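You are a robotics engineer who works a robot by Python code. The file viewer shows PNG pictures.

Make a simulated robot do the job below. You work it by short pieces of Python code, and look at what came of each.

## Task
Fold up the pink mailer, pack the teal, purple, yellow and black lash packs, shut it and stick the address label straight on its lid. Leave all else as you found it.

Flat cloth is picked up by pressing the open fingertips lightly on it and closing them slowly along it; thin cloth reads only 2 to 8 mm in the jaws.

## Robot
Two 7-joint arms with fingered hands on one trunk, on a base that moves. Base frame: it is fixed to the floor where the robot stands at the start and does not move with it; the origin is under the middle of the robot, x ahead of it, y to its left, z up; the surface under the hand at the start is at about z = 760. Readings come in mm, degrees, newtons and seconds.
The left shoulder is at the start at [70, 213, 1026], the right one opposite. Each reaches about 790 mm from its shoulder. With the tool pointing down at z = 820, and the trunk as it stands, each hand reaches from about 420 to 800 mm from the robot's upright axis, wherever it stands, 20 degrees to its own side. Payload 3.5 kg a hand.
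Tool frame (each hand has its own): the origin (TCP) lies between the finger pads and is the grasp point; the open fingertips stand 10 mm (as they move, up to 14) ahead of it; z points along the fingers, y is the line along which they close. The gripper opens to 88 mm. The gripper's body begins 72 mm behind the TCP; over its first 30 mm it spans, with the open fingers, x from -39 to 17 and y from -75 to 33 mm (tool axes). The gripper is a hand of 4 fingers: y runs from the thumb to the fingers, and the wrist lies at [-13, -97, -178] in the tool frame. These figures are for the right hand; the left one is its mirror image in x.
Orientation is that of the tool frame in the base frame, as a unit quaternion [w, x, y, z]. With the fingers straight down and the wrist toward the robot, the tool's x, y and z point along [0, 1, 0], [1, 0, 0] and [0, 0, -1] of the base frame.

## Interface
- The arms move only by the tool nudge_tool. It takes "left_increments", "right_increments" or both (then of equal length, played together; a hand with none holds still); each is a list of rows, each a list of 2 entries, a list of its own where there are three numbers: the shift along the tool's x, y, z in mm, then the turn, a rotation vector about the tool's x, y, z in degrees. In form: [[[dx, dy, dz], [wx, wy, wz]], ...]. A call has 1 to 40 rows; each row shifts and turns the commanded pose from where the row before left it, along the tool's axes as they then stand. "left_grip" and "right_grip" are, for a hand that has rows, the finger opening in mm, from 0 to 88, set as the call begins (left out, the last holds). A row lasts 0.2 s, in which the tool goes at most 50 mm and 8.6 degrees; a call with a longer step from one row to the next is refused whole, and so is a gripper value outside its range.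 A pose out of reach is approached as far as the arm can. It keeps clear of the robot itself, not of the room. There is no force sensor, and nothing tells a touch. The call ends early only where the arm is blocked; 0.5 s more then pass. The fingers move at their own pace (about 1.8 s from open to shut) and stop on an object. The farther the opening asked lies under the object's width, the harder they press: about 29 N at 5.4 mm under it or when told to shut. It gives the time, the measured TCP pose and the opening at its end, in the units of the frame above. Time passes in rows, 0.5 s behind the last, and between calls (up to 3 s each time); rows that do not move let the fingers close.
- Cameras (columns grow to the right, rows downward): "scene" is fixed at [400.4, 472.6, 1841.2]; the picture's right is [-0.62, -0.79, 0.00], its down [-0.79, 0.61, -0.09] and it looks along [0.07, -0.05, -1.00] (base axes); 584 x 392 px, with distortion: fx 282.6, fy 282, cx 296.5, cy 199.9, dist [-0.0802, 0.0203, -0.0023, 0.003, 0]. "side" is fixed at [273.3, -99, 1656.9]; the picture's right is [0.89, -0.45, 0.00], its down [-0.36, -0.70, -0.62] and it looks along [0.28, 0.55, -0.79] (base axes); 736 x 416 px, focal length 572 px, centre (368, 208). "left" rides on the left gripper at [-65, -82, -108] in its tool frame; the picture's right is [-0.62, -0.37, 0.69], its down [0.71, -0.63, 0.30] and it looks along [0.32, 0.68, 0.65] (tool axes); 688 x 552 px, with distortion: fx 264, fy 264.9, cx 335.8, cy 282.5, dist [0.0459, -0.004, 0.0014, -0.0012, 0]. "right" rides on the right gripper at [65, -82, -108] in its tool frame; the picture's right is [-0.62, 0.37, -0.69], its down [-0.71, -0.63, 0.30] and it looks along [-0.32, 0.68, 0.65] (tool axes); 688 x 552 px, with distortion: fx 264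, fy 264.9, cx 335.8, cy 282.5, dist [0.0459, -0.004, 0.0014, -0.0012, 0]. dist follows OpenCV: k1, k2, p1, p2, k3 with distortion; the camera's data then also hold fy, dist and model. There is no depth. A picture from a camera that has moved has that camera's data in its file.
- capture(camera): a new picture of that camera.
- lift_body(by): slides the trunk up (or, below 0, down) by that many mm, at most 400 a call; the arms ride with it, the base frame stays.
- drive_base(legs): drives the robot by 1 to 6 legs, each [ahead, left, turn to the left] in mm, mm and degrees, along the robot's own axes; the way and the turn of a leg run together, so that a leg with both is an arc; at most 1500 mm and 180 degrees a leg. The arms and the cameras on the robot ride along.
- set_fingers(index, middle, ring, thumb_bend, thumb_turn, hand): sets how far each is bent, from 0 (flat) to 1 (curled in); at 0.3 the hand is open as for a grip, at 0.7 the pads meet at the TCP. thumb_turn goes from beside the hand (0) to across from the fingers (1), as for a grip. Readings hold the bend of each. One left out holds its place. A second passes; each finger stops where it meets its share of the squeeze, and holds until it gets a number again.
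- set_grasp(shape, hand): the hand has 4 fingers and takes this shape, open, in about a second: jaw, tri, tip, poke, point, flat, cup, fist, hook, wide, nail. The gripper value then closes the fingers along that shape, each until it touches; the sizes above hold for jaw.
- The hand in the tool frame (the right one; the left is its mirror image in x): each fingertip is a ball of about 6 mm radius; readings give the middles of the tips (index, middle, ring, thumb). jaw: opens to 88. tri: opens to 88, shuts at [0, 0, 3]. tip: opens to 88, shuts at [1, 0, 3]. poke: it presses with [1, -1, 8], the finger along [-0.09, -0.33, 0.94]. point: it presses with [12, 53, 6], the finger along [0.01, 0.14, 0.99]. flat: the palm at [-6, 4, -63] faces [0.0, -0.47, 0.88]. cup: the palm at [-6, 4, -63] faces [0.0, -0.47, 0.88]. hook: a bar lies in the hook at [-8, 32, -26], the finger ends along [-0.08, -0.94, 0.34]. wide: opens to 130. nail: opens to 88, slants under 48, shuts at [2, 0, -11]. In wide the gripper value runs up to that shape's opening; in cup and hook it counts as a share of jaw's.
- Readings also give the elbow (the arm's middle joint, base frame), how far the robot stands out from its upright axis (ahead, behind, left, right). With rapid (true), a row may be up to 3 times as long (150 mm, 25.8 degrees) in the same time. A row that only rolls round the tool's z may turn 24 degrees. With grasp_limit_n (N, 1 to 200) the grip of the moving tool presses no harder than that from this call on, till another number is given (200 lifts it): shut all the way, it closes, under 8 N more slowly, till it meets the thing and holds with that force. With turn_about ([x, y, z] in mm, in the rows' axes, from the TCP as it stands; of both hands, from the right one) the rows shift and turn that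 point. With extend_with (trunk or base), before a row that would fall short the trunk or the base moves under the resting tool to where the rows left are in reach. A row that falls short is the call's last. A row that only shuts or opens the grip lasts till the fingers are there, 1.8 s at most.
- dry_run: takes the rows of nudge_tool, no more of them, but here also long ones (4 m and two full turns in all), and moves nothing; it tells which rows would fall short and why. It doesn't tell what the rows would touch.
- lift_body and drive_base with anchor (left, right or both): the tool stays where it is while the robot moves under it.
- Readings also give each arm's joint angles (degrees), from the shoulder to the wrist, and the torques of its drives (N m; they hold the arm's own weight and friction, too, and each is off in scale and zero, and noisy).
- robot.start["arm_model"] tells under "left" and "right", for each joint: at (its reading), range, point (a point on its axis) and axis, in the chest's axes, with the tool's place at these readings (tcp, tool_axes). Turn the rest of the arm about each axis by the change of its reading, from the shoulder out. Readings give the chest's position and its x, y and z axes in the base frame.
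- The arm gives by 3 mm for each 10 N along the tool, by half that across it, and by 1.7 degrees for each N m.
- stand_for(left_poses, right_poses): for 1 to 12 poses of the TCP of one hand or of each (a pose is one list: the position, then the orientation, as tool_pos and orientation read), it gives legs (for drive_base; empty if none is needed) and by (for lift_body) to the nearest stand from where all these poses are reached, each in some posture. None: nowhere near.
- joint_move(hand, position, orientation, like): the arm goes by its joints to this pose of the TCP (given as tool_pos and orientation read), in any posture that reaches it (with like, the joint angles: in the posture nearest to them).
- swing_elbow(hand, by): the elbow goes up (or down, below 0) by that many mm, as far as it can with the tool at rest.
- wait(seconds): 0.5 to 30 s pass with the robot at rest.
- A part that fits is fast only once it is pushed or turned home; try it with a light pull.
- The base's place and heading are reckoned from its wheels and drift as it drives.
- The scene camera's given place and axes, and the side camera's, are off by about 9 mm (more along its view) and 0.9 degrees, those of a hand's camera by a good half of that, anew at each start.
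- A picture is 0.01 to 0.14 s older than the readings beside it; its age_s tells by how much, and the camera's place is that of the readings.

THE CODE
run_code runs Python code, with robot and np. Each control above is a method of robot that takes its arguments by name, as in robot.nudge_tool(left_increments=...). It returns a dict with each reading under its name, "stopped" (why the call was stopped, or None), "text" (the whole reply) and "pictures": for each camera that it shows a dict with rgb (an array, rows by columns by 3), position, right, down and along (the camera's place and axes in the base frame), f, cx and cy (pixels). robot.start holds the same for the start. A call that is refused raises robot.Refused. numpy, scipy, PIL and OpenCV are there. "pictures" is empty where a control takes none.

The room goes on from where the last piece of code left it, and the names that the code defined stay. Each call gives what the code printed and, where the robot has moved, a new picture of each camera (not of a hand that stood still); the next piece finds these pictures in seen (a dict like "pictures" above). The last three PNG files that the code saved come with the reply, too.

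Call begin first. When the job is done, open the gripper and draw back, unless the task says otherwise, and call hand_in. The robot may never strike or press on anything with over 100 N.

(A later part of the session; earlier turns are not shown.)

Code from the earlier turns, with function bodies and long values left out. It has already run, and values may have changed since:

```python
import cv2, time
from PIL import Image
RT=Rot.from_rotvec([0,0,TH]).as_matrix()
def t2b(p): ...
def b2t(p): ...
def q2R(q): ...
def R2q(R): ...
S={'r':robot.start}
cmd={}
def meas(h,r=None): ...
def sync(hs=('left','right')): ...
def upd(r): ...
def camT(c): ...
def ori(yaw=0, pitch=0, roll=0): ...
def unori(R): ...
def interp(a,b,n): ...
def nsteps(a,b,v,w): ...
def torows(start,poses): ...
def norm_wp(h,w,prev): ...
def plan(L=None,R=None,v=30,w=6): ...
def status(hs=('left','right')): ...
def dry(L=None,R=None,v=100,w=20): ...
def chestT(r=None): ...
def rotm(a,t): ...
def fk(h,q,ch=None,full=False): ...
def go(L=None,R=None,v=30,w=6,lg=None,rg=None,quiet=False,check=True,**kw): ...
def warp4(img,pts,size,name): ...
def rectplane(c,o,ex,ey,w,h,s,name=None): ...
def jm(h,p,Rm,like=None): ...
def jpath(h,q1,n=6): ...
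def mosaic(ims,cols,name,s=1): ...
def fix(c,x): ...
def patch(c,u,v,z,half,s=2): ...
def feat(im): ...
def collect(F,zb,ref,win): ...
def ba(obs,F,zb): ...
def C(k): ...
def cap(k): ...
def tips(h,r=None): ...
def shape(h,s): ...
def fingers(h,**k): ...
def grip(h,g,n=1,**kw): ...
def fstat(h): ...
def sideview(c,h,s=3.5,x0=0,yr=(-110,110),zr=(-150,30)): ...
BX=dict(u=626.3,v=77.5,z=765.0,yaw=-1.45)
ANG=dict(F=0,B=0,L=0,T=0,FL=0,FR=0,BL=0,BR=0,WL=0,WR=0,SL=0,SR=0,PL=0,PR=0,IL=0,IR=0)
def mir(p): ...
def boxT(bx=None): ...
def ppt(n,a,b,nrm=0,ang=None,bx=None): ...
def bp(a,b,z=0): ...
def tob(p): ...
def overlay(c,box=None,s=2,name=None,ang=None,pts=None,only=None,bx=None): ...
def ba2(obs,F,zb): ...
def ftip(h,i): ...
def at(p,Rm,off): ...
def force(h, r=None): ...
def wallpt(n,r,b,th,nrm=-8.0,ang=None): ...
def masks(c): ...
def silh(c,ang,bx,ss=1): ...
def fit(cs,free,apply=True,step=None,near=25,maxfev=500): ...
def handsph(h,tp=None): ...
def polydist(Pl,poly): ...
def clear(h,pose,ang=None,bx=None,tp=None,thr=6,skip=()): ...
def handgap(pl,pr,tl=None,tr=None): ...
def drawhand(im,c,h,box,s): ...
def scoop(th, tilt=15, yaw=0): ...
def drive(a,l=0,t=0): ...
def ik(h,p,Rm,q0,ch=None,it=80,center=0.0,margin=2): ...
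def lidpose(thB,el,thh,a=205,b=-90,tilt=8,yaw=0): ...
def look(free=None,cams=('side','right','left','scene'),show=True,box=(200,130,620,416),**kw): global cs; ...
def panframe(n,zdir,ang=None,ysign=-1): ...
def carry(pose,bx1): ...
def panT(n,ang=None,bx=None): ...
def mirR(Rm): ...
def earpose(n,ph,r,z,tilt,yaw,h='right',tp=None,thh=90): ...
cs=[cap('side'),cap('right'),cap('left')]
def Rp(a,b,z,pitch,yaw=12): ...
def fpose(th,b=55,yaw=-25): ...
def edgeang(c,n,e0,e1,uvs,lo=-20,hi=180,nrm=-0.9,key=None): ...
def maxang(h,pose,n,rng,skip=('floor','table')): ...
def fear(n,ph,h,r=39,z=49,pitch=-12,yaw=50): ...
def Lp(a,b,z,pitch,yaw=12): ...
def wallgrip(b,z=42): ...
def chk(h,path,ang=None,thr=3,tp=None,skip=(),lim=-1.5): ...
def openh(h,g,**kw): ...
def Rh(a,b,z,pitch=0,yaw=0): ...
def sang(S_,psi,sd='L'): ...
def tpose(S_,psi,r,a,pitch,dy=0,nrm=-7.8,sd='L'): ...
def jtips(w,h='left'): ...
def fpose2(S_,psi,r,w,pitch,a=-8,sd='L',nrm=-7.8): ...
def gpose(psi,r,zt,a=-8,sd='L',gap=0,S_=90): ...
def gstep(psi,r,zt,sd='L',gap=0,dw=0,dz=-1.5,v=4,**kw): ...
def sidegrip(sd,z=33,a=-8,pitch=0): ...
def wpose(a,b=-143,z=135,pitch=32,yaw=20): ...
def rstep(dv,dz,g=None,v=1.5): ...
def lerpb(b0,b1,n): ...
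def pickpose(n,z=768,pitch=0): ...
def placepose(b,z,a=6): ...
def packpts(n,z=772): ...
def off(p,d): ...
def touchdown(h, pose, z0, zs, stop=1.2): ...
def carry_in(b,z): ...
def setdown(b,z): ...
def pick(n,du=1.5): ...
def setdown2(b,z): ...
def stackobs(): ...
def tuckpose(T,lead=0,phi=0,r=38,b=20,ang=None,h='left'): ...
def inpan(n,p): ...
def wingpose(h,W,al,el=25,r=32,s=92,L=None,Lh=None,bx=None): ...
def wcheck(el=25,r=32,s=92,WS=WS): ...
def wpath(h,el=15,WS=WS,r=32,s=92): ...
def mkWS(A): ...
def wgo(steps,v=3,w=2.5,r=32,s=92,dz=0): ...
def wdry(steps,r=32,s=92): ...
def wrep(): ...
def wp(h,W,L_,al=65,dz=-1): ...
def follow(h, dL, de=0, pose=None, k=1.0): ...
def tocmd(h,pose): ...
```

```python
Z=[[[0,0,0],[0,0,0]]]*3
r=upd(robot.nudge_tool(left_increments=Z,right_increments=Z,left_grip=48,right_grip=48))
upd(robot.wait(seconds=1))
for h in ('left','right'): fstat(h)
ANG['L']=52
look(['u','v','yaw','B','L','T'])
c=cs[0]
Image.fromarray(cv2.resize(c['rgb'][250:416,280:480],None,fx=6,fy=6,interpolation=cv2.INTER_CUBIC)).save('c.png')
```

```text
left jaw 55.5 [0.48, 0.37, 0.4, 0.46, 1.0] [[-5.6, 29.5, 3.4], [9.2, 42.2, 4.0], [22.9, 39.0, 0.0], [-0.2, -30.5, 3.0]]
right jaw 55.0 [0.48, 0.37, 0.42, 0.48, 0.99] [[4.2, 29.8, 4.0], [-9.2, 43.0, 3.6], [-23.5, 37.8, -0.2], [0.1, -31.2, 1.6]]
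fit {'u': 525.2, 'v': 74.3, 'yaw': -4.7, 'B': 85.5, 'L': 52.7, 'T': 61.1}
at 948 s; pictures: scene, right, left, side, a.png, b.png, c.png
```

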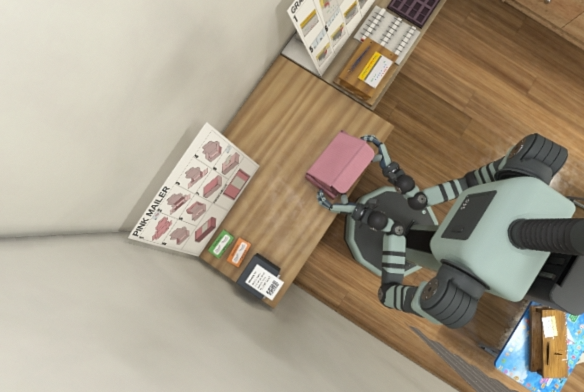

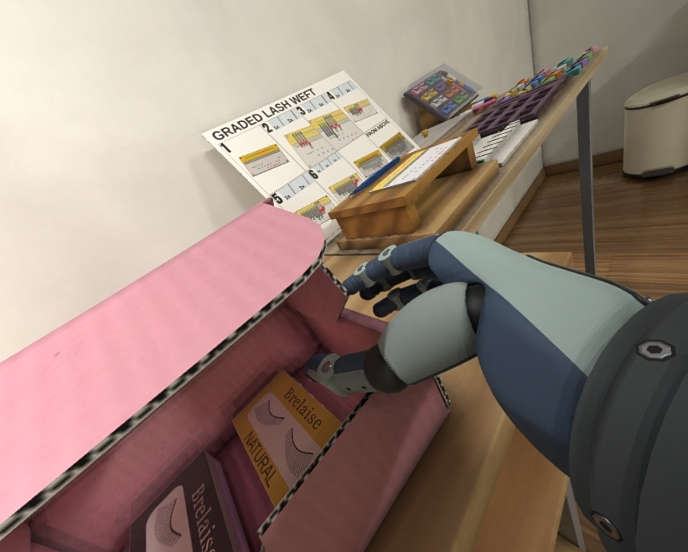

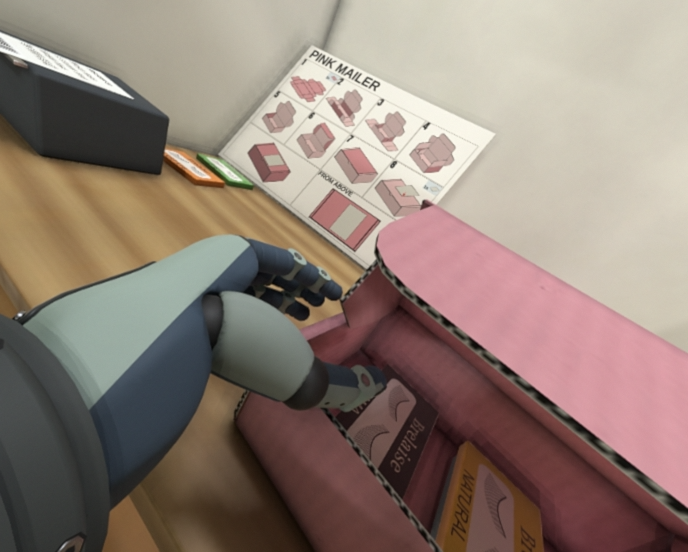

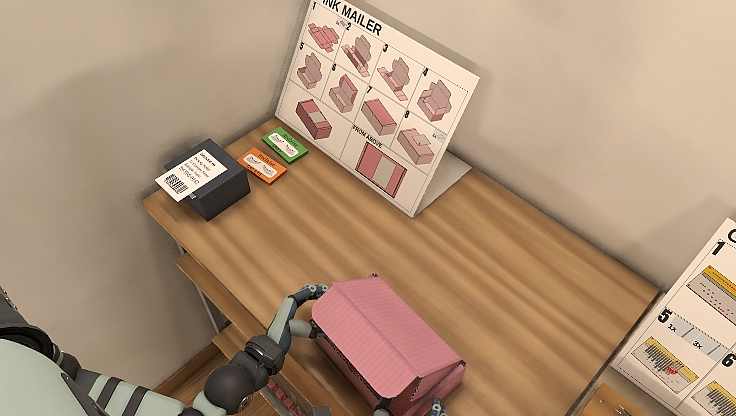

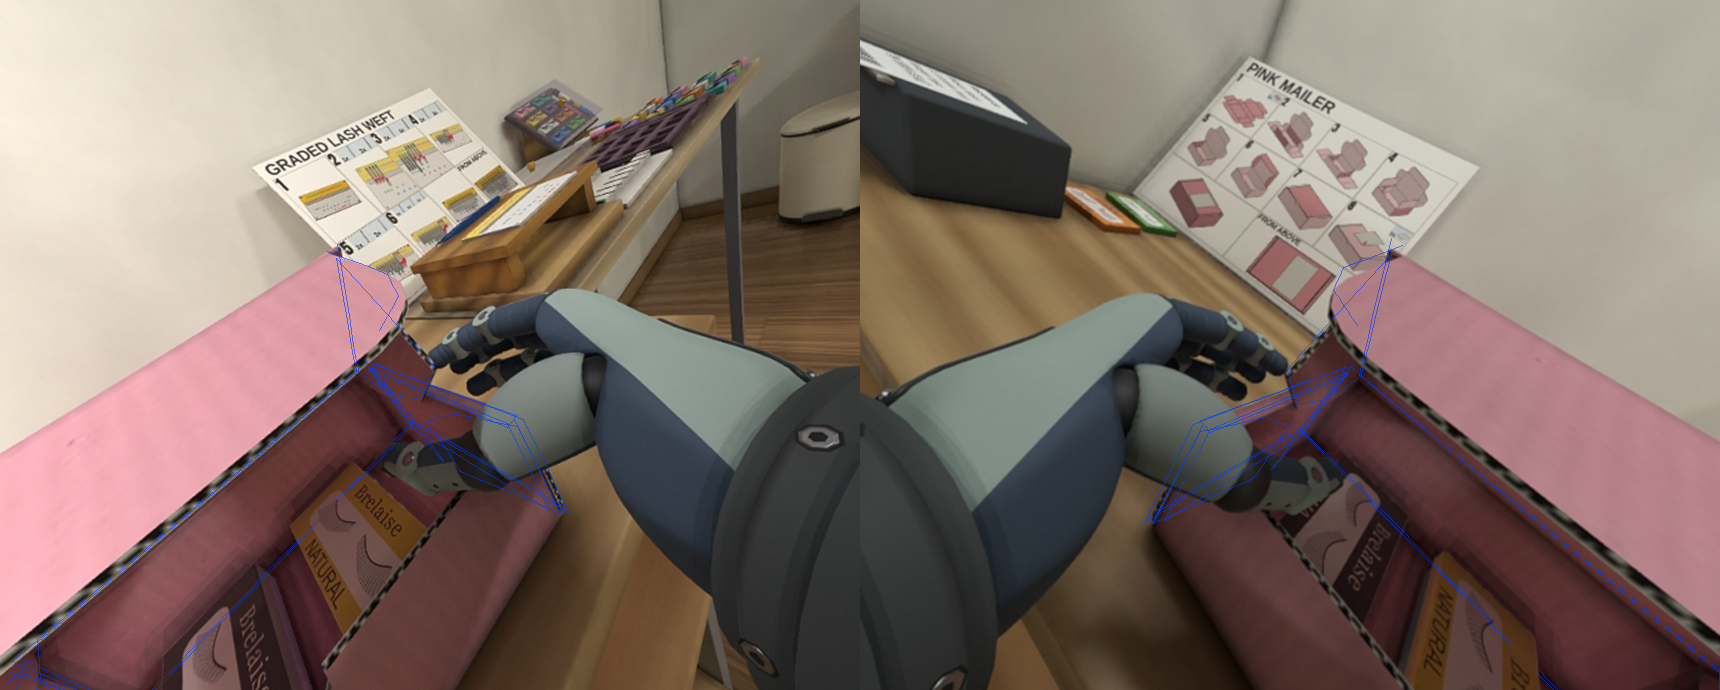

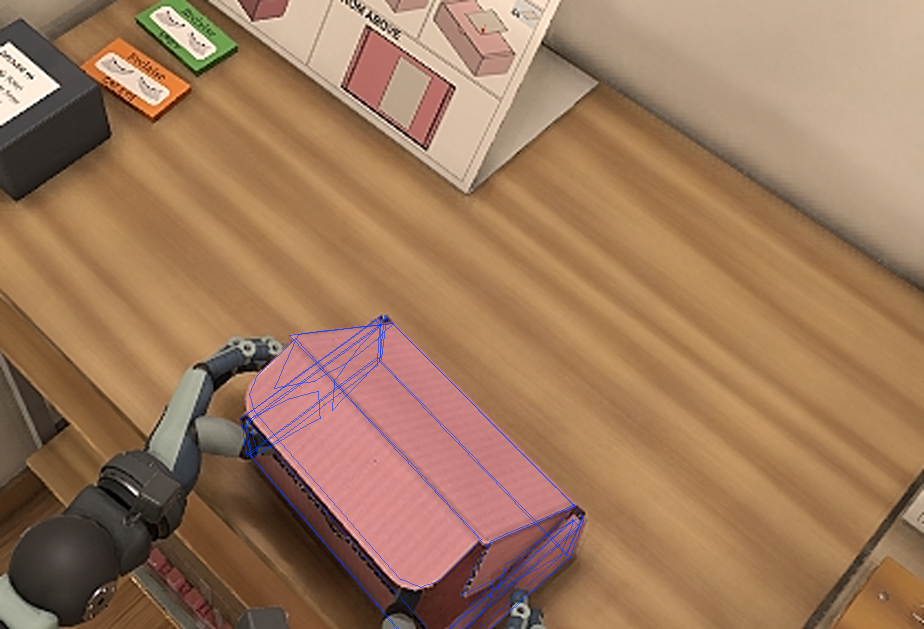

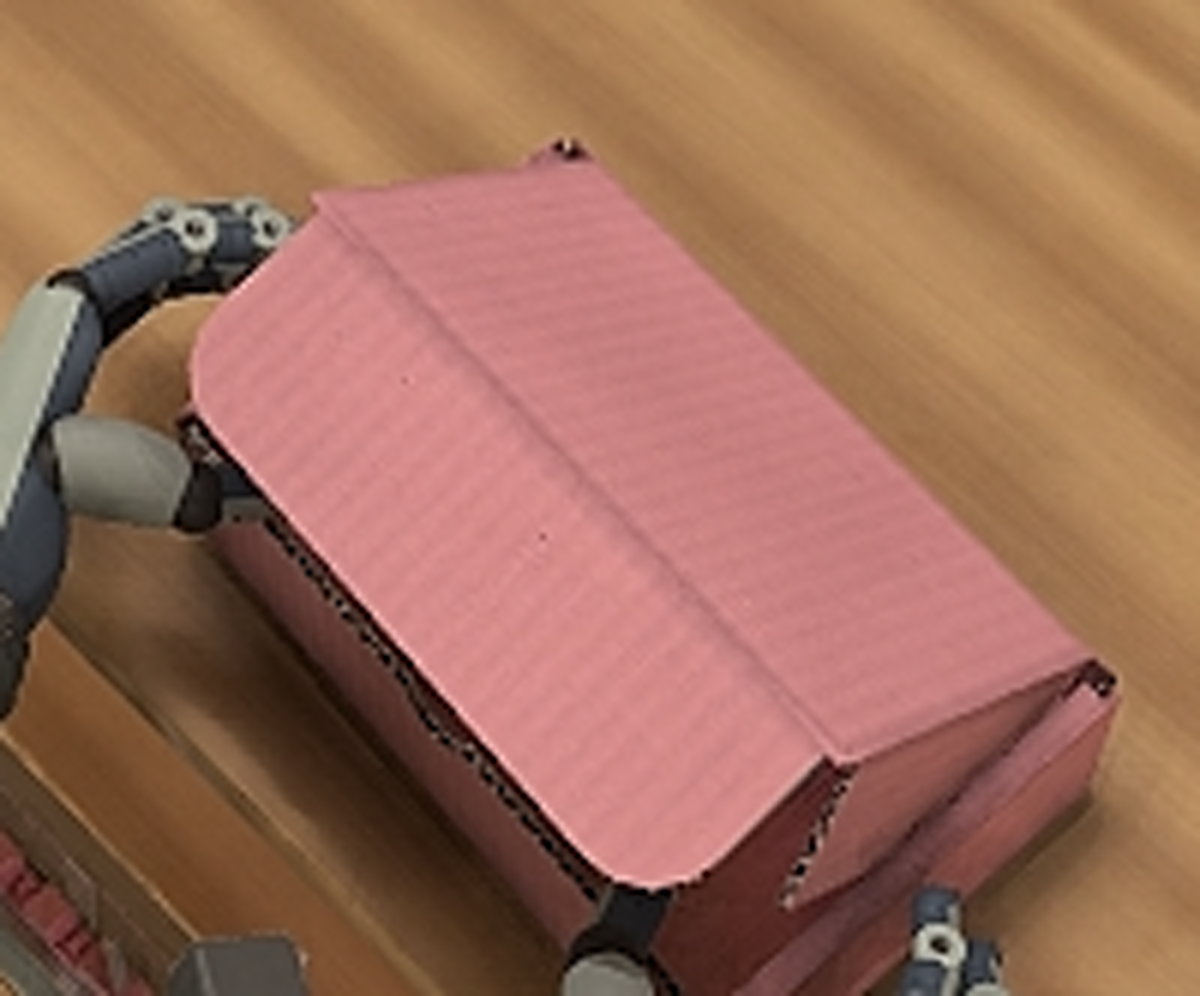

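```python
Ra=boxT()[0]
for h in ('left','right'):
    m=meas(h); sg=1 if h=='left' else -1
    path=[off(m,Ra@[-2,0,12]),off(m,Ra@[-30,sg*6,16]),off(m,Ra@[-75,sg*25,22])]
    print(h,[clear(h,p,thr=9) for p in path], tob(tips(h)[3]).round())
wl=[off(cmd['left'],Ra@d) for d in ([-2,0,12],[-30,6,16])]; wr=[off(cmd['right'],Ra@d) for d in ([-2,0,12],[-30,-6,16])]
go(L=wl,R=wr,v=6)
look(['L','T'])
```

```text
left [{}, {}, {}] [-36.  65.  68.]
right [{}, {}, {}] [-35. -66.  68.]
L [476.  179.2 847.4] [ 60.8   1.  -77.6] err [-0.2  1.7  6. ] 0.5 g 48.4 J [-6, 21, 118, 117, -73, 15, -102] elb [102. 370. 874.]
R [463.1 -21.7 845.7] [-69.6   0.7  78.1] err [ 0.6  0.4 -2.5] 1.0 g 48.1 J [-14, 7, 125, 114, -73, 4, -110] elb [  65. -152.  863.]
fit {'L': 52.6, 'T': 54.7}
at 950 s; pictures: scene, right, left, side, a.png, b.png
```

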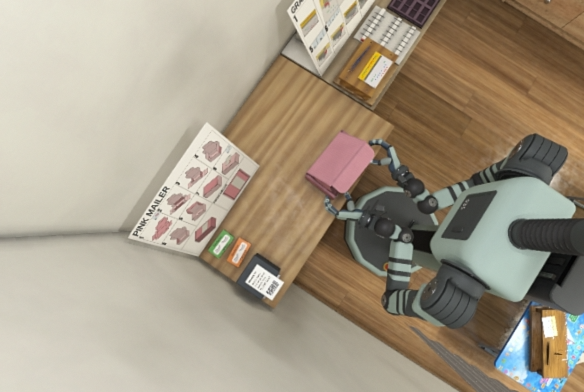

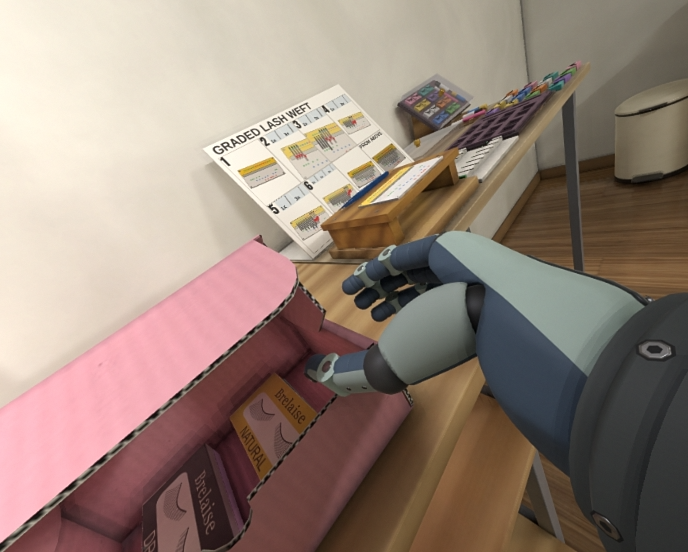

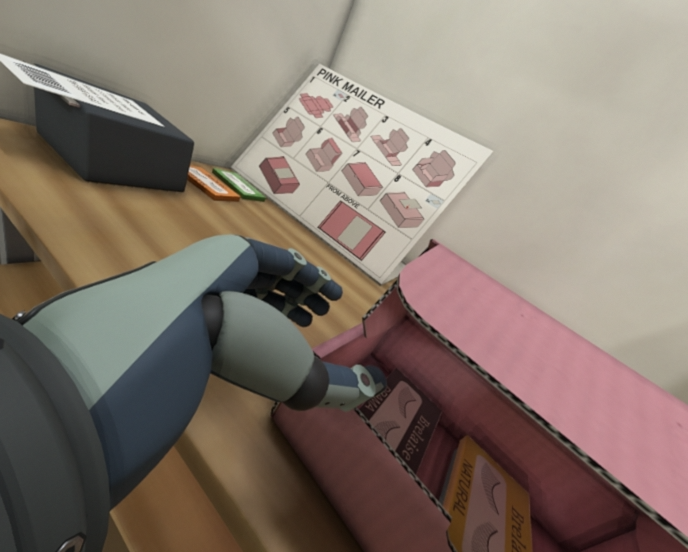

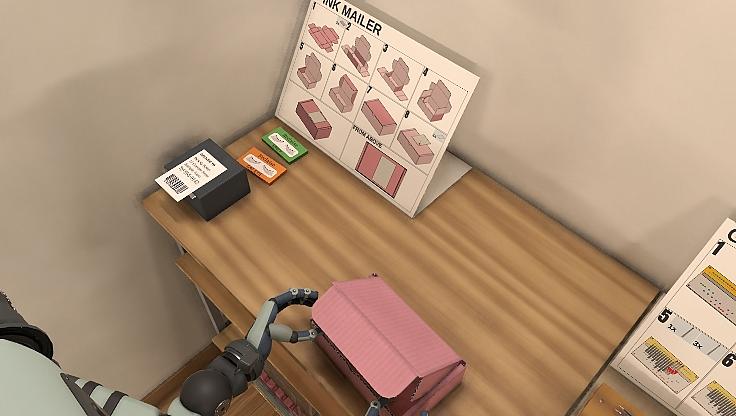

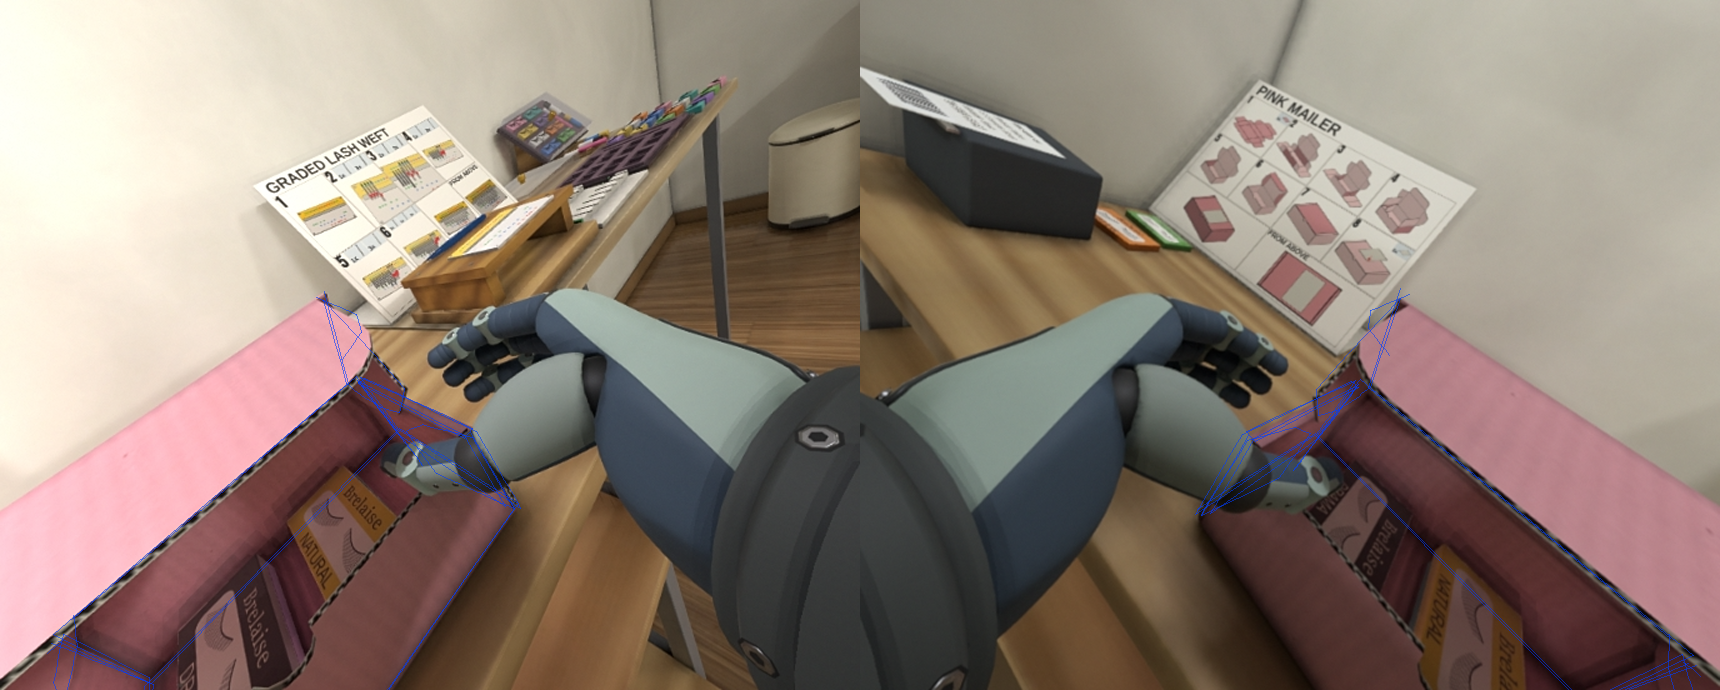

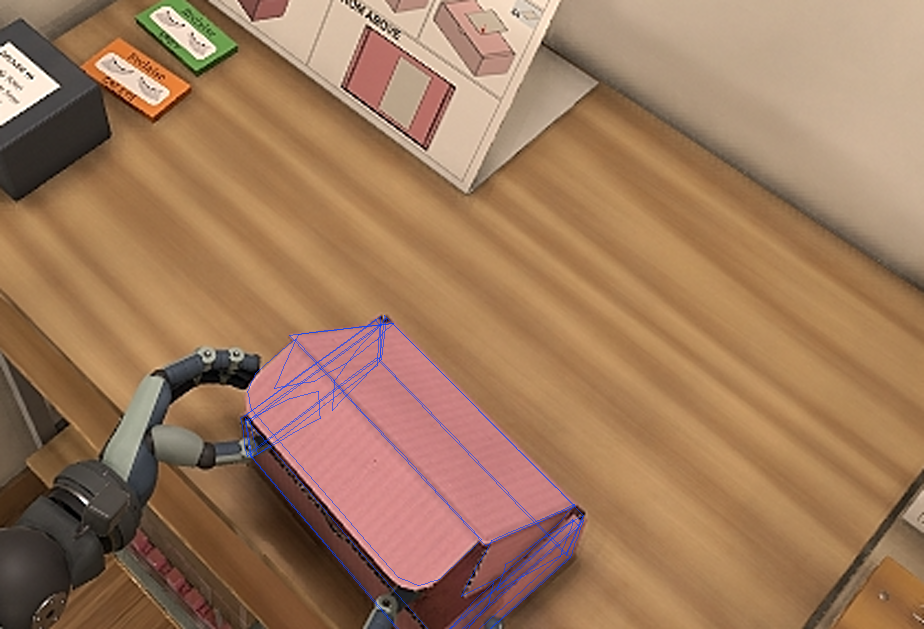

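```python
ANG['T']=59
Ra=boxT()[0]
print('chest',b2t(S['r']['chest position']))
def stoppose(th,s=60,zf=50,b=0,roll=0,gap=0.,lift=0.):
    an={'L':180-ANG['B']-th}
    pt=ppt('L',131+s,b,-(1.9+6+lift),an); pf=ppt('B',65.7+zf,b,-(1.9+6+gap))
    d=pf-pt; D=np.linalg.norm(d); y=d/D; bl=boxT()[0][:,1]; z=np.cross(bl,y); 
    if z[2]>0: z=-z
    z=z*np.cos(np.radians(roll))+bl*np.sin(np.radians(roll)); x=np.cross(y,z)
    Rm=np.c_[x,y,z]
    return at((pt+pf)/2,Rm,np.array([-4.,0,2.5])),D-12
for th in (42,30,20,0):
    for s in (50,65):
        p,g=stoppose(th,s,52); print(th,s,p[0].round(),np.round(unori(p[1])),round(g), 'wrist',(p[0]+p[1]@[-13,-97,-178]).round())
def SF(L=None,R=None):
    a={}
    if L: a['left_poses']=[t2b(p).tolist()+list(R2q(RT@Rm)) for p,Rm in L]
    if R: a['right_poses']=[t2b(p).tolist()+list(R2q(RT@Rm)) for p,Rm in R]
    r=robot.stand_for(**a); return {k:r[k] for k in r if k in('legs','by')} or r['text'][:300]
for th in (42,30,20):
  for roll in (0,15,30):
    print(th,roll,SF(R=[stoppose(th,55,54,0,roll)[0]]))
```

```text
chest [  52.60247565   70.75662199 1157.3       ]
42 50 [585.  73. 841.] [ -5. -54.  -0.] 53 wrist [ 670.   53. 1024.]
42 65 [579.  74. 846.] [ -5. -52.  -0.] 68 wrist [ 657.   54. 1033.]
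30 50 [581.  74. 837.] [ -5. -44.   0.] 52 wrist [ 635.   56. 1033.]
30 65 [574.  74. 841.] [ -5. -42.   0.] 67 wrist [ 619.   58. 1039.]
20 50 [578.  74. 834.] [ -5. -36.  -0.] 51 wrist [ 605.   59. 1035.]
20 65 [571.  75. 837.] [ -5. -33.   0.] 65 wrist [ 587.   60. 1039.]
0 50 [575.  74. 826.] [ -5. -20.  -0.] 48 wrist [ 545.   64. 1027.]
0 65 [567.  75. 826.] [ -5. -16.   0.] 62 wrist [ 523.   65. 1024.]
42 0 {'legs': [[75.0, 0.0, 0.0], [0.0, 0.0, 15.0]], 'by': 0.0}
42 15 {'legs': [[75.0, 75.0, 0.0]], 'by': -100.0}
42 30 {'legs': [[75.0, 0.0, 0.0]], 'by': 0.0}
30 0 {'legs': [[75.0, 75.0, 0.0]], 'by': 0.0}
30 15 {'legs': [[75.0, 0.0, 0.0]], 'by': 0.0}
30 30 {'legs': [[75.0, 0.0, 0.0]], 'by': 0.0}
20 0 {'legs': [[75.0, 0.0, 0.0]], 'by': 0.0}
20 15 {'legs': [[75.0, 0.0, 0.0]], 'by': 0.0}
20 30 {'legs': [], 'by': -100.0}
at 950 s; pictures: scene, side
```

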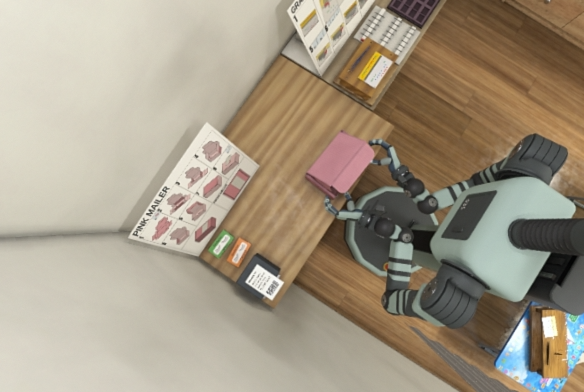

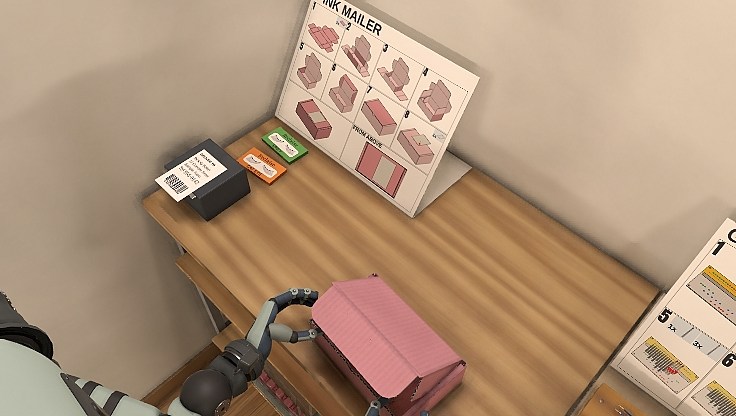

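```python
def LT(th,T,b=12,e=16,r=36,lift=0,liftT=0,yaw=0):
    an={'L':180-ANG['B']-th,'T':T}
    pf=ppt('L',258.7-e,b,-(7.9+lift),an); pt=ppt('T',258.7+r,b,-(7.9+lift+liftT),an)
    d=pf-pt; D=np.linalg.norm(d); y=d/D; bl=boxT()[0][:,1]; z=np.cross(bl,y)
    if z[2]>0: z=-z
    x=np.cross(y,z); Rm=np.c_[x,y,z]
    return at((pt+pf)/2,Rm,np.array([0.,0,3.])),D-12
def STOP(gap=0,z=42,b=0,yaw=28,pitch=4):
    Rm=ori(BX['yaw']+yaw,pitch); return at(ppt('B',65.7+z+10,b,-(1.9+7.5+gap)),Rm,np.array([0,-15,-10.]))
tr0=jtips(2,'right')
ps=STOP(); print('stop',ps[0].round(),clear('right',ps,tp=tr0,thr=12))
for th,T in ((42,59),(30,62),(30,80),(30,100),(21,100)):
    p,g=LT(th,T); an={'L':180-ANG['B']-th,'T':T}
    print(th,T,p[0].round(),np.round(unori(p[1])),round(g,1),clear('left',p,an,tp=jtips(g),thr=5),handgap(p,ps,jtips(g),tr0),'tip',tob(ppt('T',312,0,-1.9,an)).round(1),'thumb',tob(p[0]+p[1]@jtips(g)[3]).round(1))
print(SF(L=[LT(42,59)[0],LT(30,100)[0],LT(21,100)[0]],R=[ps]))
l1=off(cmd['left'],Ra@[-25,45,10]); r1=off(cmd['right'],Ra@[-25,-45,10])
l2=(np.array([425,230,900.]),ori(15,15,-35)); r2=(np.array([425,-85,920.]),ori(-15,5,35))
l3=(np.array([415,190,950.]),ori(-8,15,0)); r3=(np.array([450,-95,980.]),ori(20,4,0))
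chk('left',[l1,l2,l3],thr=25); chk('right',[r1,r2,r3],thr=25)
d=dry([l1,l2,l3],[r1,r2,r3],v=50,w=8)
```

```text
stop [617.  74. 804.] {'thumb/B': -4, 'thumbtip/B': 10, 'cam/L': -19, 'thenar/L': 11, 'thumb/L': -4, 'cam/T': -20}
42 59 [492.  89. 911.] [-5. -2. -0.] 41.0 {'indextip/L': 0, 'middletip/L': 0, 'ringtip/L': 2, 'thumbtip/T': 0} (-9, 'index', 'cam') tip [-75.3   0.  134.8] thumb [-60.6  12.  145.8]
30 62 [477.  90. 886.] [-5. 12.  0.] 40.7 {'indextip/L': 0, 'middletip/L': 0, 'ringtip/L': 2, 'thumbtip/T': 0} (-17, 'middle', 'cam') tip [-85.5  -0.  100.5] thumb [-74.   12.  114.9]
30 80 [480.  90. 881.] [-5. 25. -0.] 38.4 {'indextip/L': 0, 'middletip/L': 0, 'ringtip/L': 2, 'thumbtip/T': 0} (-21, 'middle', 'cam') tip [-74.8  -0.   87.7] thumb [-68.3  12.  104.9]
30 100 [484.  90. 877.] [-5. 39. -0.] 34.6 {'indextip/L': 0, 'middletip/L': 0, 'ringtip/L': 1, 'thumbtip/T': 0} (-24, 'middle', 'cam') tip [-58.9  -0.   78.2] thumb [-58.7  12.   96.6]
21 100 [478.  90. 858.] [-5. 48. -0.] 34.6 {'indextip/L': 0, 'middletip/L': 0, 'ringtip/L': 1, 'thumbtip/T': 0} (-11, 'middle', 'cam') tip [-59.5   0.   57.7] thumb [-62.2  12.   75.9]
{'legs': [[0.0, 0.0, 15.0]], 'by': -100.0}
chk left {'thumb/F': 21, 'thumbtip/F': 11, 'middletip/SL': 19, 'ringtip/SL': 21, 'middletip/PL': 19, 'ringtip/PL': 21, 'thumbtip/PL': 21, 'thumbtip/IL': 21, 'thumbtip/FL': 22, 'thumbtip/SL': 22}
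chk right {'thumbtip/F': 18, 'middletip/SR': 24, 'ringtip/SR': 23, 'middletip/PR': 24, 'ringtip/PR': 23}
left hand would fall short: row 9, 10, 11, 12, 13, 14, 15, 16, 17 (row 9: joint 4 at its end (1 is at the shoulder); short by 7.0 mm and 6.0 degrees; the last pose is in reach with the trunk moved by -250.0 mm; with extend_with the robot looks for a place from which the rows are in reach)
right hand would fall short: row 7, 8, 9, 10, 11, 12, 13, 14, 15, 16, 17 (row 7: joint 4 at its end (1 is at the shoulder); short by 6.0 mm and 5.0 degrees; the last pose is in reach with the trunk moved by 50.0 mm; with extend_with the robot looks for a place from which the rows are in reach)
left fingertips at the last pose, as now bent (base frame): [[368.0, 309.0, 960.0], [366.0, 323.0, 959.0], [364.0, 336.0, 963.0], [309.0, 304.0, 945.0]]
right fingertips at the last pose, as now bent (base frame): [[480.0, 68.0, 977.0], [488.0, 57.0, 977.0], [497.0, 46.0, 980.0], [434.0, 28.0, 974.0]]
at 950 s; pictures: scene, side
```

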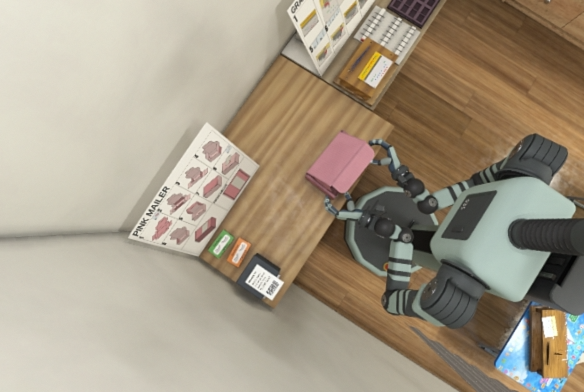

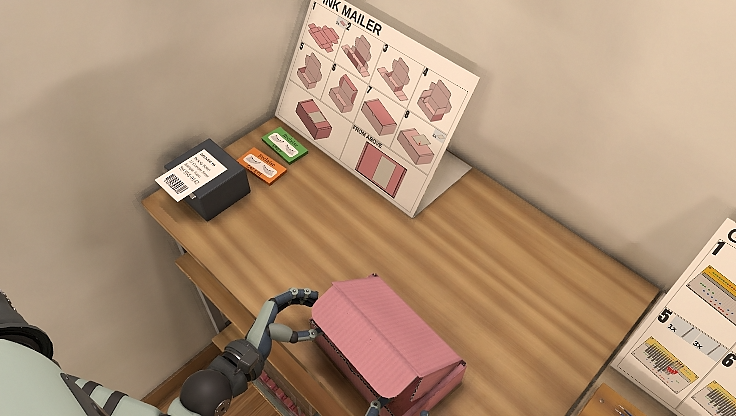

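```python
def STOP(gap=0,z=42,b=0,yaw=0,pitch=0,roll=0,tp=None):
    tp=tr0 if tp is None else tp
    Rm=ori(BX['yaw']+yaw,pitch,roll); p=bp(110,b,z); nm,Cn,Rn=handsph('right',tp); Rb,tb=panT('B')
    W=(p+Cn@Rm.T-tb)@Rb; m=W[:,0]<131+2
    d=-W[:,2]-1.9-Rn; i=np.where(m)[0][d[m].argmin()]
    S['stopc']=(nm[i],W[i,:2].round()-[65.7,0])
    return (p-boxT()[0][:,0]*(d[i]-gap),Rm)
for yaw,pitch,roll in ((0,0,0),(0,-10,0),(0,-20,0),(0,-10,15),(10,-15,10),(10,-20,20),(60,0,0),(75,0,0),(90,0,0),(75,10,0),(75,10,-10),(60,10,-15),(90,20,0),(75,20,-10)):
    ps=STOP(0,42,0,yaw,pitch,roll)
    cl={k:v for k,v in clear('right',ps,tp=tr0,thr=20).items() if not k.endswith('/B')}
    gaps=[handgap(LT(th,T,b=12)[0],ps,jtips(38),tr0) for th,T in ((42,59),(30,62),(30,100),(21,100))]
    print((yaw,pitch,roll),S['stopc'],'wrist',(ps[0]+ps[1]@[-13,-97,-178]).round(),cl,gaps)
```

```text
(0, 0, 0) ('thumb', array([54.3, -0. ])) wrist [522.  62. 983.] {'wrist/L': 18, 'cam/L': 4, 'thenar/L': 16, 'thumb/L': -1, 'cam/T': 9, 'cam/WL': 17} [(-39, 'palm', 'wrist'), (-16, 'palm', 'wrist'), (9, 'index', 'wrist'), (29, 'ring', 'cam')]
(0, -10, 0) ('thumb', array([57.3,  0. ])) wrist [553.  59. 997.] {'thumb/L': 3} [(-20, 'palm', 'wrist'), (15, 'palm', 'wrist'), (33, 'ring', 'cam'), (49, 'ring', 'cam')]
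(0, -20, 0) ('thumb', array([60.3,  0. ])) wrist [ 585.   56. 1005.] {'thumb/L': 2, 'thumbtip/L': 19} [(10, 'palm', 'wrist'), (40, 'ring', 'cam'), (53, 'ring', 'cam'), (71, 'ring', 'cam')]
(0, -10, 15) ('thumb', array([57.3, -3. ])) wrist [547.  14. 988.] {'thumb/L': 2} [(-12, 'ring', 'cam'), (15, 'ring', 'cam'), (28, 'ring', 'cam'), (49, 'ring', 'cam')]
(10, -15, 10) ('thumb', array([58.3, -4. ])) wrist [572.  19. 997.] {'thumb/L': 3, 'thumbtip/L': 20} [(-9, 'ring', 'cam'), (18, 'ring', 'cam'), (32, 'ring', 'cam'), (52, 'ring', 'cam')]
(10, -20, 20) ('thumb', array([59.3, -5. ])) wrist [587.  -9. 991.] {'thumb/L': 3, 'thumbtip/L': 18} [(13, 'middle', 'cam'), (41, 'ring', 'cam'), (53, 'ring', 'cam'), (73, 'ring', 'cam')]
(60, 0, 0) ('thumb', array([ 55.3, -14. ])) wrist [567. -20. 983.] {'cam/L': -11, 'index/L': 13, 'thenar/L': 16, 'thumb/L': -1, 'cam/T': -11} [(25, 'index', 'cam'), (22, 'index', 'cam'), (23, 'index', 'cam'), (29, 'index', 'cam')]
(75, 0, 0) ('thumb', array([ 55.3, -16. ])) wrist [587. -28. 983.] {'cam/L': -4, 'index/L': 5, 'indextip/L': 20, 'middle/L': 18, 'thenar/L': 16, 'thumb/L': 0, 'cam/T': -3, 'cam/WR': 12} [(48, 'index', 'cam'), (48, 'index', 'cam'), (51, 'index', 'cam'), (56, 'index', 'cam')]
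(90, 0, 0) ('index', array([59.3, 17. ])) wrist [614. -30. 983.] {'cam/L': 11, 'index/L': 1, 'indextip/L': 19, 'middle/L': 14, 'thenar/L': 19, 'thumb/L': 5, 'cam/T': 18, 'cam/WR': 11, 'indextip/stack': 19} [(61, 'index', 'palm'), (73, 'index', 'cam'), (77, 'index', 'cam'), (85, 'index', 'cam')]
(75, 10, 0) ('thumb', array([ 52.3, -18. ])) wrist [577. -56. 963.] {'cam/L': -20, 'index/L': 4, 'indextip/L': 19, 'middle/L': 17, 'thenar/L': 11, 'thumb/L': -2, 'cam/T': -7, 'cam/WR': -12, 'thumbtip/stack': 20} [(61, 'index', 'palm'), (66, 'index', 'cam'), (67, 'index', 'cam'), (69, 'index', 'cam')]
(75, 10, -10) ('thumb', array([ 52.3, -17. ])) wrist [550. -45. 963.] {'cam/L': -5, 'palm/L': 17, 'index/L': 3, 'middle/L': 16, 'thenar/L': 5, 'thumb/L': -5, 'cam/T': -2, 'cam/WR': -4} [(49, 'index', 'palm'), (60, 'index', 'cam'), (60, 'index', 'cam'), (59, 'index', 'cam')]
(60, 10, -15) ('thumb', array([ 66.3, -16. ])) wrist [522. -18. 961.] {'wrist/L': 7, 'cam/L': -7, 'palm/L': 10, 'index/L': 18, 'thenar/L': 6, 'thumb/L': 0, 'wrist/T': 7, 'cam/T': 2, 'wrist/WR': 10} [(29, 'index', 'wrist'), (26, 'indextip', 'cam'), (27, 'indextip', 'cam'), (22, 'index', 'cam')]
(90, 20, 0) ('index', array([64.3, 11. ])) wrist [609. -85. 939.] {'cam/L': 5, 'index/L': 1, 'indextip/L': 17, 'middle/L': 14, 'thenar/L': 13, 'thumb/L': 5, 'cam/WR': 5} [(70, 'index', 'palm'), (82, 'index', 'palm'), (83, 'indextip', 'palm'), (92, 'indextip', 'palm')]
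(75, 20, -10) ('thumb', array([ 63.3, -24. ])) wrist [547. -70. 939.] {'wrist/L': 10, 'cam/L': -7, 'palm/L': 9, 'index/L': 8, 'thenar/L': 3, 'thumb/L': -1, 'cam/T': 18, 'wrist/WR': 10, 'cam/WR': -16} [(59, 'index', 'palm'), (69, 'index', 'palm'), (70, 'indextip', 'palm'), (73, 'indextip', 'cam')]
at 950 s; pictures: none, as the robot has not moved
```

```python
go(L=[l1],R=[r1],v=15)
drive(-60)
l2=(np.array([400,235,900.]),ori(15,15,-35)); r2=(np.array([400,-90,920.]),ori(-15,5,35))
l3=(np.array([415,190,950.]),ori(-8,15,0)); r3=(np.array([470,-110,990.]),ori(20,4,0))
chk('left',[l2,l3],thr=25); chk('right',[r2,r3],thr=25)
go(L=[l2,l3],R=[r2,r3],v=30,w=7)
look(['u','v','yaw','B','L','T'])
```

```text
L [456.5 226.7 857.2] [ 60.8   1.  -77.6] err [1.5 2.4 5.8] 0.5 g 48.4 J [-11, 31, 120, 125, -73, 15, -99] elb [ 85. 415. 893.]
R [436.  -64.4 858.1] [-69.7   0.8  78.1] err [ 2.1  0.5 -0.1] 1.0 g 48.1 J [-20, 15, 126, 123, -74, 5, -110] elb [  42. -197.  878.]
base [-6.7 74.8  0. ] 18.1 chest z 1157.2
L [396.8 226.4 857.8] [ 60.8   1.  -77.6] err [1.5 2.4 5.8] 0.5 g 48.4 J [-11, 31, 120, 125, -73, 15, -99] elb [ 26. 415. 895.]
R [376.3 -64.6 856.7] [-69.6   0.8  78.2] err [ 2.1  0.5 -0.1] 1.0 g 48.1 J [-20, 15, 126, 123, -74, 4, -110] elb [ -21. -196.  876.]
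chk left {}
chk right {}
17 rows; left hand would fall short: row 11, 12, 13, 14, 15, 16, 17 (row 11: joint 4 at its end (1 is at the shoulder); short by 11.0 mm and 5.0 degrees; the last pose is in reach with the trunk moved by 50.0 mm; with extend_with the robot looks for a place from which the rows are in reach)
right hand would fall short: row 7, 8, 9, 10, 11, 12, 13 (row 7: joint 4 at its end (1 is at the shoulder); short by 7.0 mm and 5.0 degrees; another posture of the arm reaches the last pose; with extend_with the robot looks for a place from which the rows are in reach)
left fingertips at the last pose, as now bent (
Traceback (most recent call last):
  File "code153", line 6, in <module>
    go(L=[l2,l3],R=[r2,r3],v=30,w=7)
    ~~^^^^^^^^^^^^^^^^^^^^^^^^^^^^^^
  File "code6", line 8, in go
    print(len(idx),'rows;',d['text'][:600]); raise RuntimeError('dry run short')
                                             ^^^^^^^^^^^^^^^^^^^^^^^^^^^^^^^^^^^
RuntimeError: dry run short
at 953 s; pictures: scene, right, left, side
```

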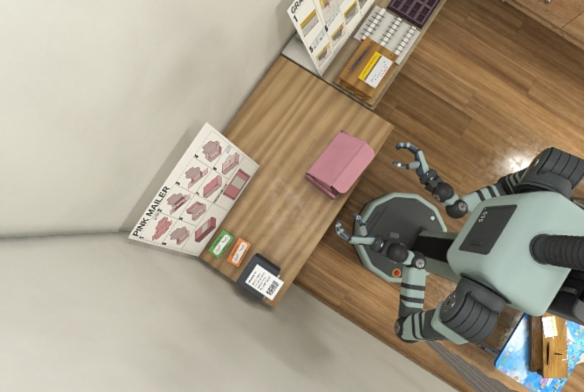

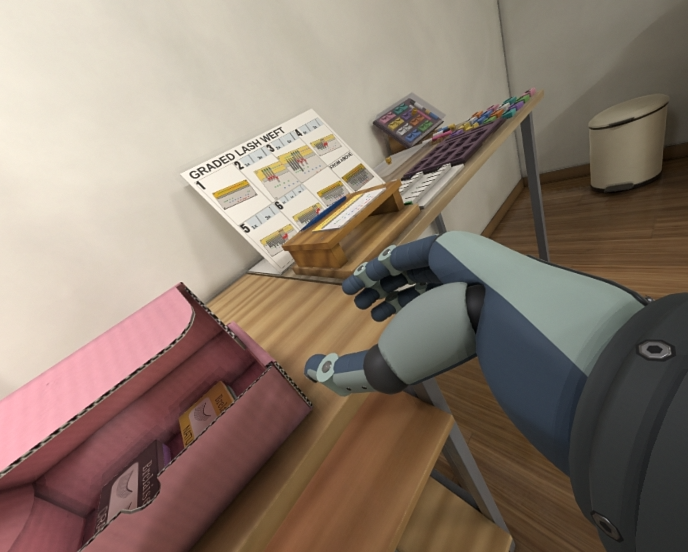

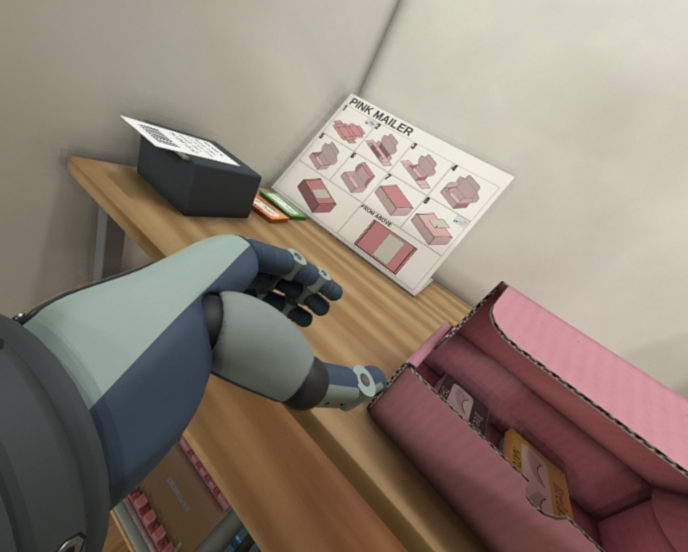

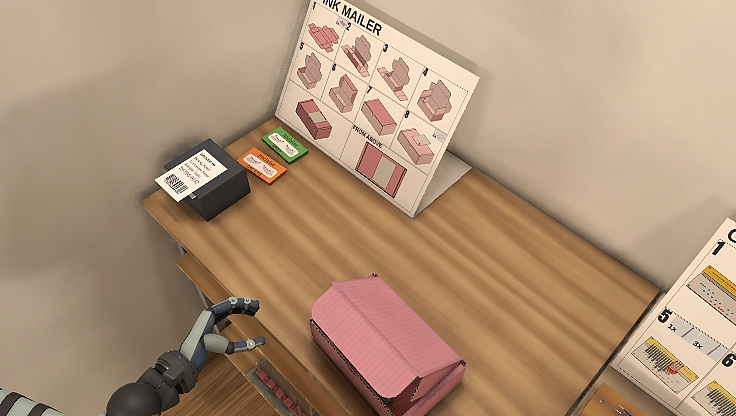

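```python
print({k:(v if k!='joints' else v[:2]) for k,v in robot.start['arm_model']['left'].items()} if isinstance(robot.start['arm_model']['left'],dict) else robot.start['arm_model']['left'][:2])
def sw(h,pose):
    sg=1 if h=='left' else -1; ch=b2t(S['r']['chest position'])
    sh=ch+[70,sg*213,1026-robot.start['chest position'][2]]
    return round(float(np.linalg.norm(pose[0]+pose[1]@[13*sg,-97,-178]-sh)))
print(sw('left',meas('left')),sw('right',meas('right')))
l1b=(np.array([420,265,880.]),cmd['left'][1]); r1b=(np.array([410,-100,885.]),cmd['right'][1])
l2=(np.array([460,260,915.]),ori(15,15,-35)); r2=(np.array([460,-110,925.]),ori(-15,5,35))
l3=(np.array([480,215,965.]),ori(-8,10,0)); r3=(np.array([510,-120,990.]),ori(20,4,0))
print([sw('left',p) for p in (l1b,l2,l3)],[sw('right',p) for p in (r1b,r2,r3)])
chk('left',[l1b,l2,l3],thr=25,lim=8); chk('right',[r1b,r2,r3],thr=25,lim=8)
go(L=[l1b,l2,l3],R=[r1b,r2,r3],v=30,w=7)
look(['u','v','yaw','B','L','T'])
```

```text
{'at': [166.38, 5.01, -79.29, 121.88, -56.22, -25.52, -40.97], 'range': [[-66.0, 170.0], [-23.0, 147.0], [-147.0, 147.0], [2.0, 144.0], [-84.0, 84.0], [-115.0, 115.0], [-172.0, 172.0]], 'point': [[67.7, 143.7, 0.6], [67.7, 211.2, 0.7], [88.2, 218.7, 86.4], [140.9, 264.7, 283.0], [152.1, 456.0, 167.9], [210.3, 476.5, 130.2], [243.5, 476.6, 86.4]], 'axis': [[0.0, -1.0, -0.0017], [-0.9724, -0.0004, 0.2332], [-0.2323, -0.0856, -0.9689], [-0.9593, 0.1847, 0.2137], [0.2821, 0.5898, 0.7566], [0.522, -0.7561, 0.3947], [-0.6048, -0.0018, 0.7964]], 'slides': [False, False, False, False, False, False, False], 'tcp': [307.8, 464.3, -47.3], 'tool_axes': [[0.0001, 1.0, 0.0024], [1.0, -0.0001, 0.0037], [0.0038, 0.0024, -1.0]]}
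311 320
[299, 282, 298] [298, 286, 349]
chk left {}
chk right {}
L [480.7 218.8 967.6] [-8.3  9.6 -0.3] err [0.7 3.8 2.6] 0.6 g 48.3 J [91, 46, 103, 128, 84, 36, -21] elb [ 285.  478. 1157.]
R [ 511.5 -121.9  989.1] [19.2  4.4  0.7] err [ 1.5 -1.9 -0.9] 1.0 g 48.1 J [90, 56, 108, 115, 73, 18, -54] elb [ 252. -371. 1155.]
fit {'u': 524.9, 'v': 75.9, 'yaw': -4.6, 'B': 84.9, 'L': 54.5, 'T': 55.7}
at 958 s; pictures: scene, right, left, side, a.png, b.png
```

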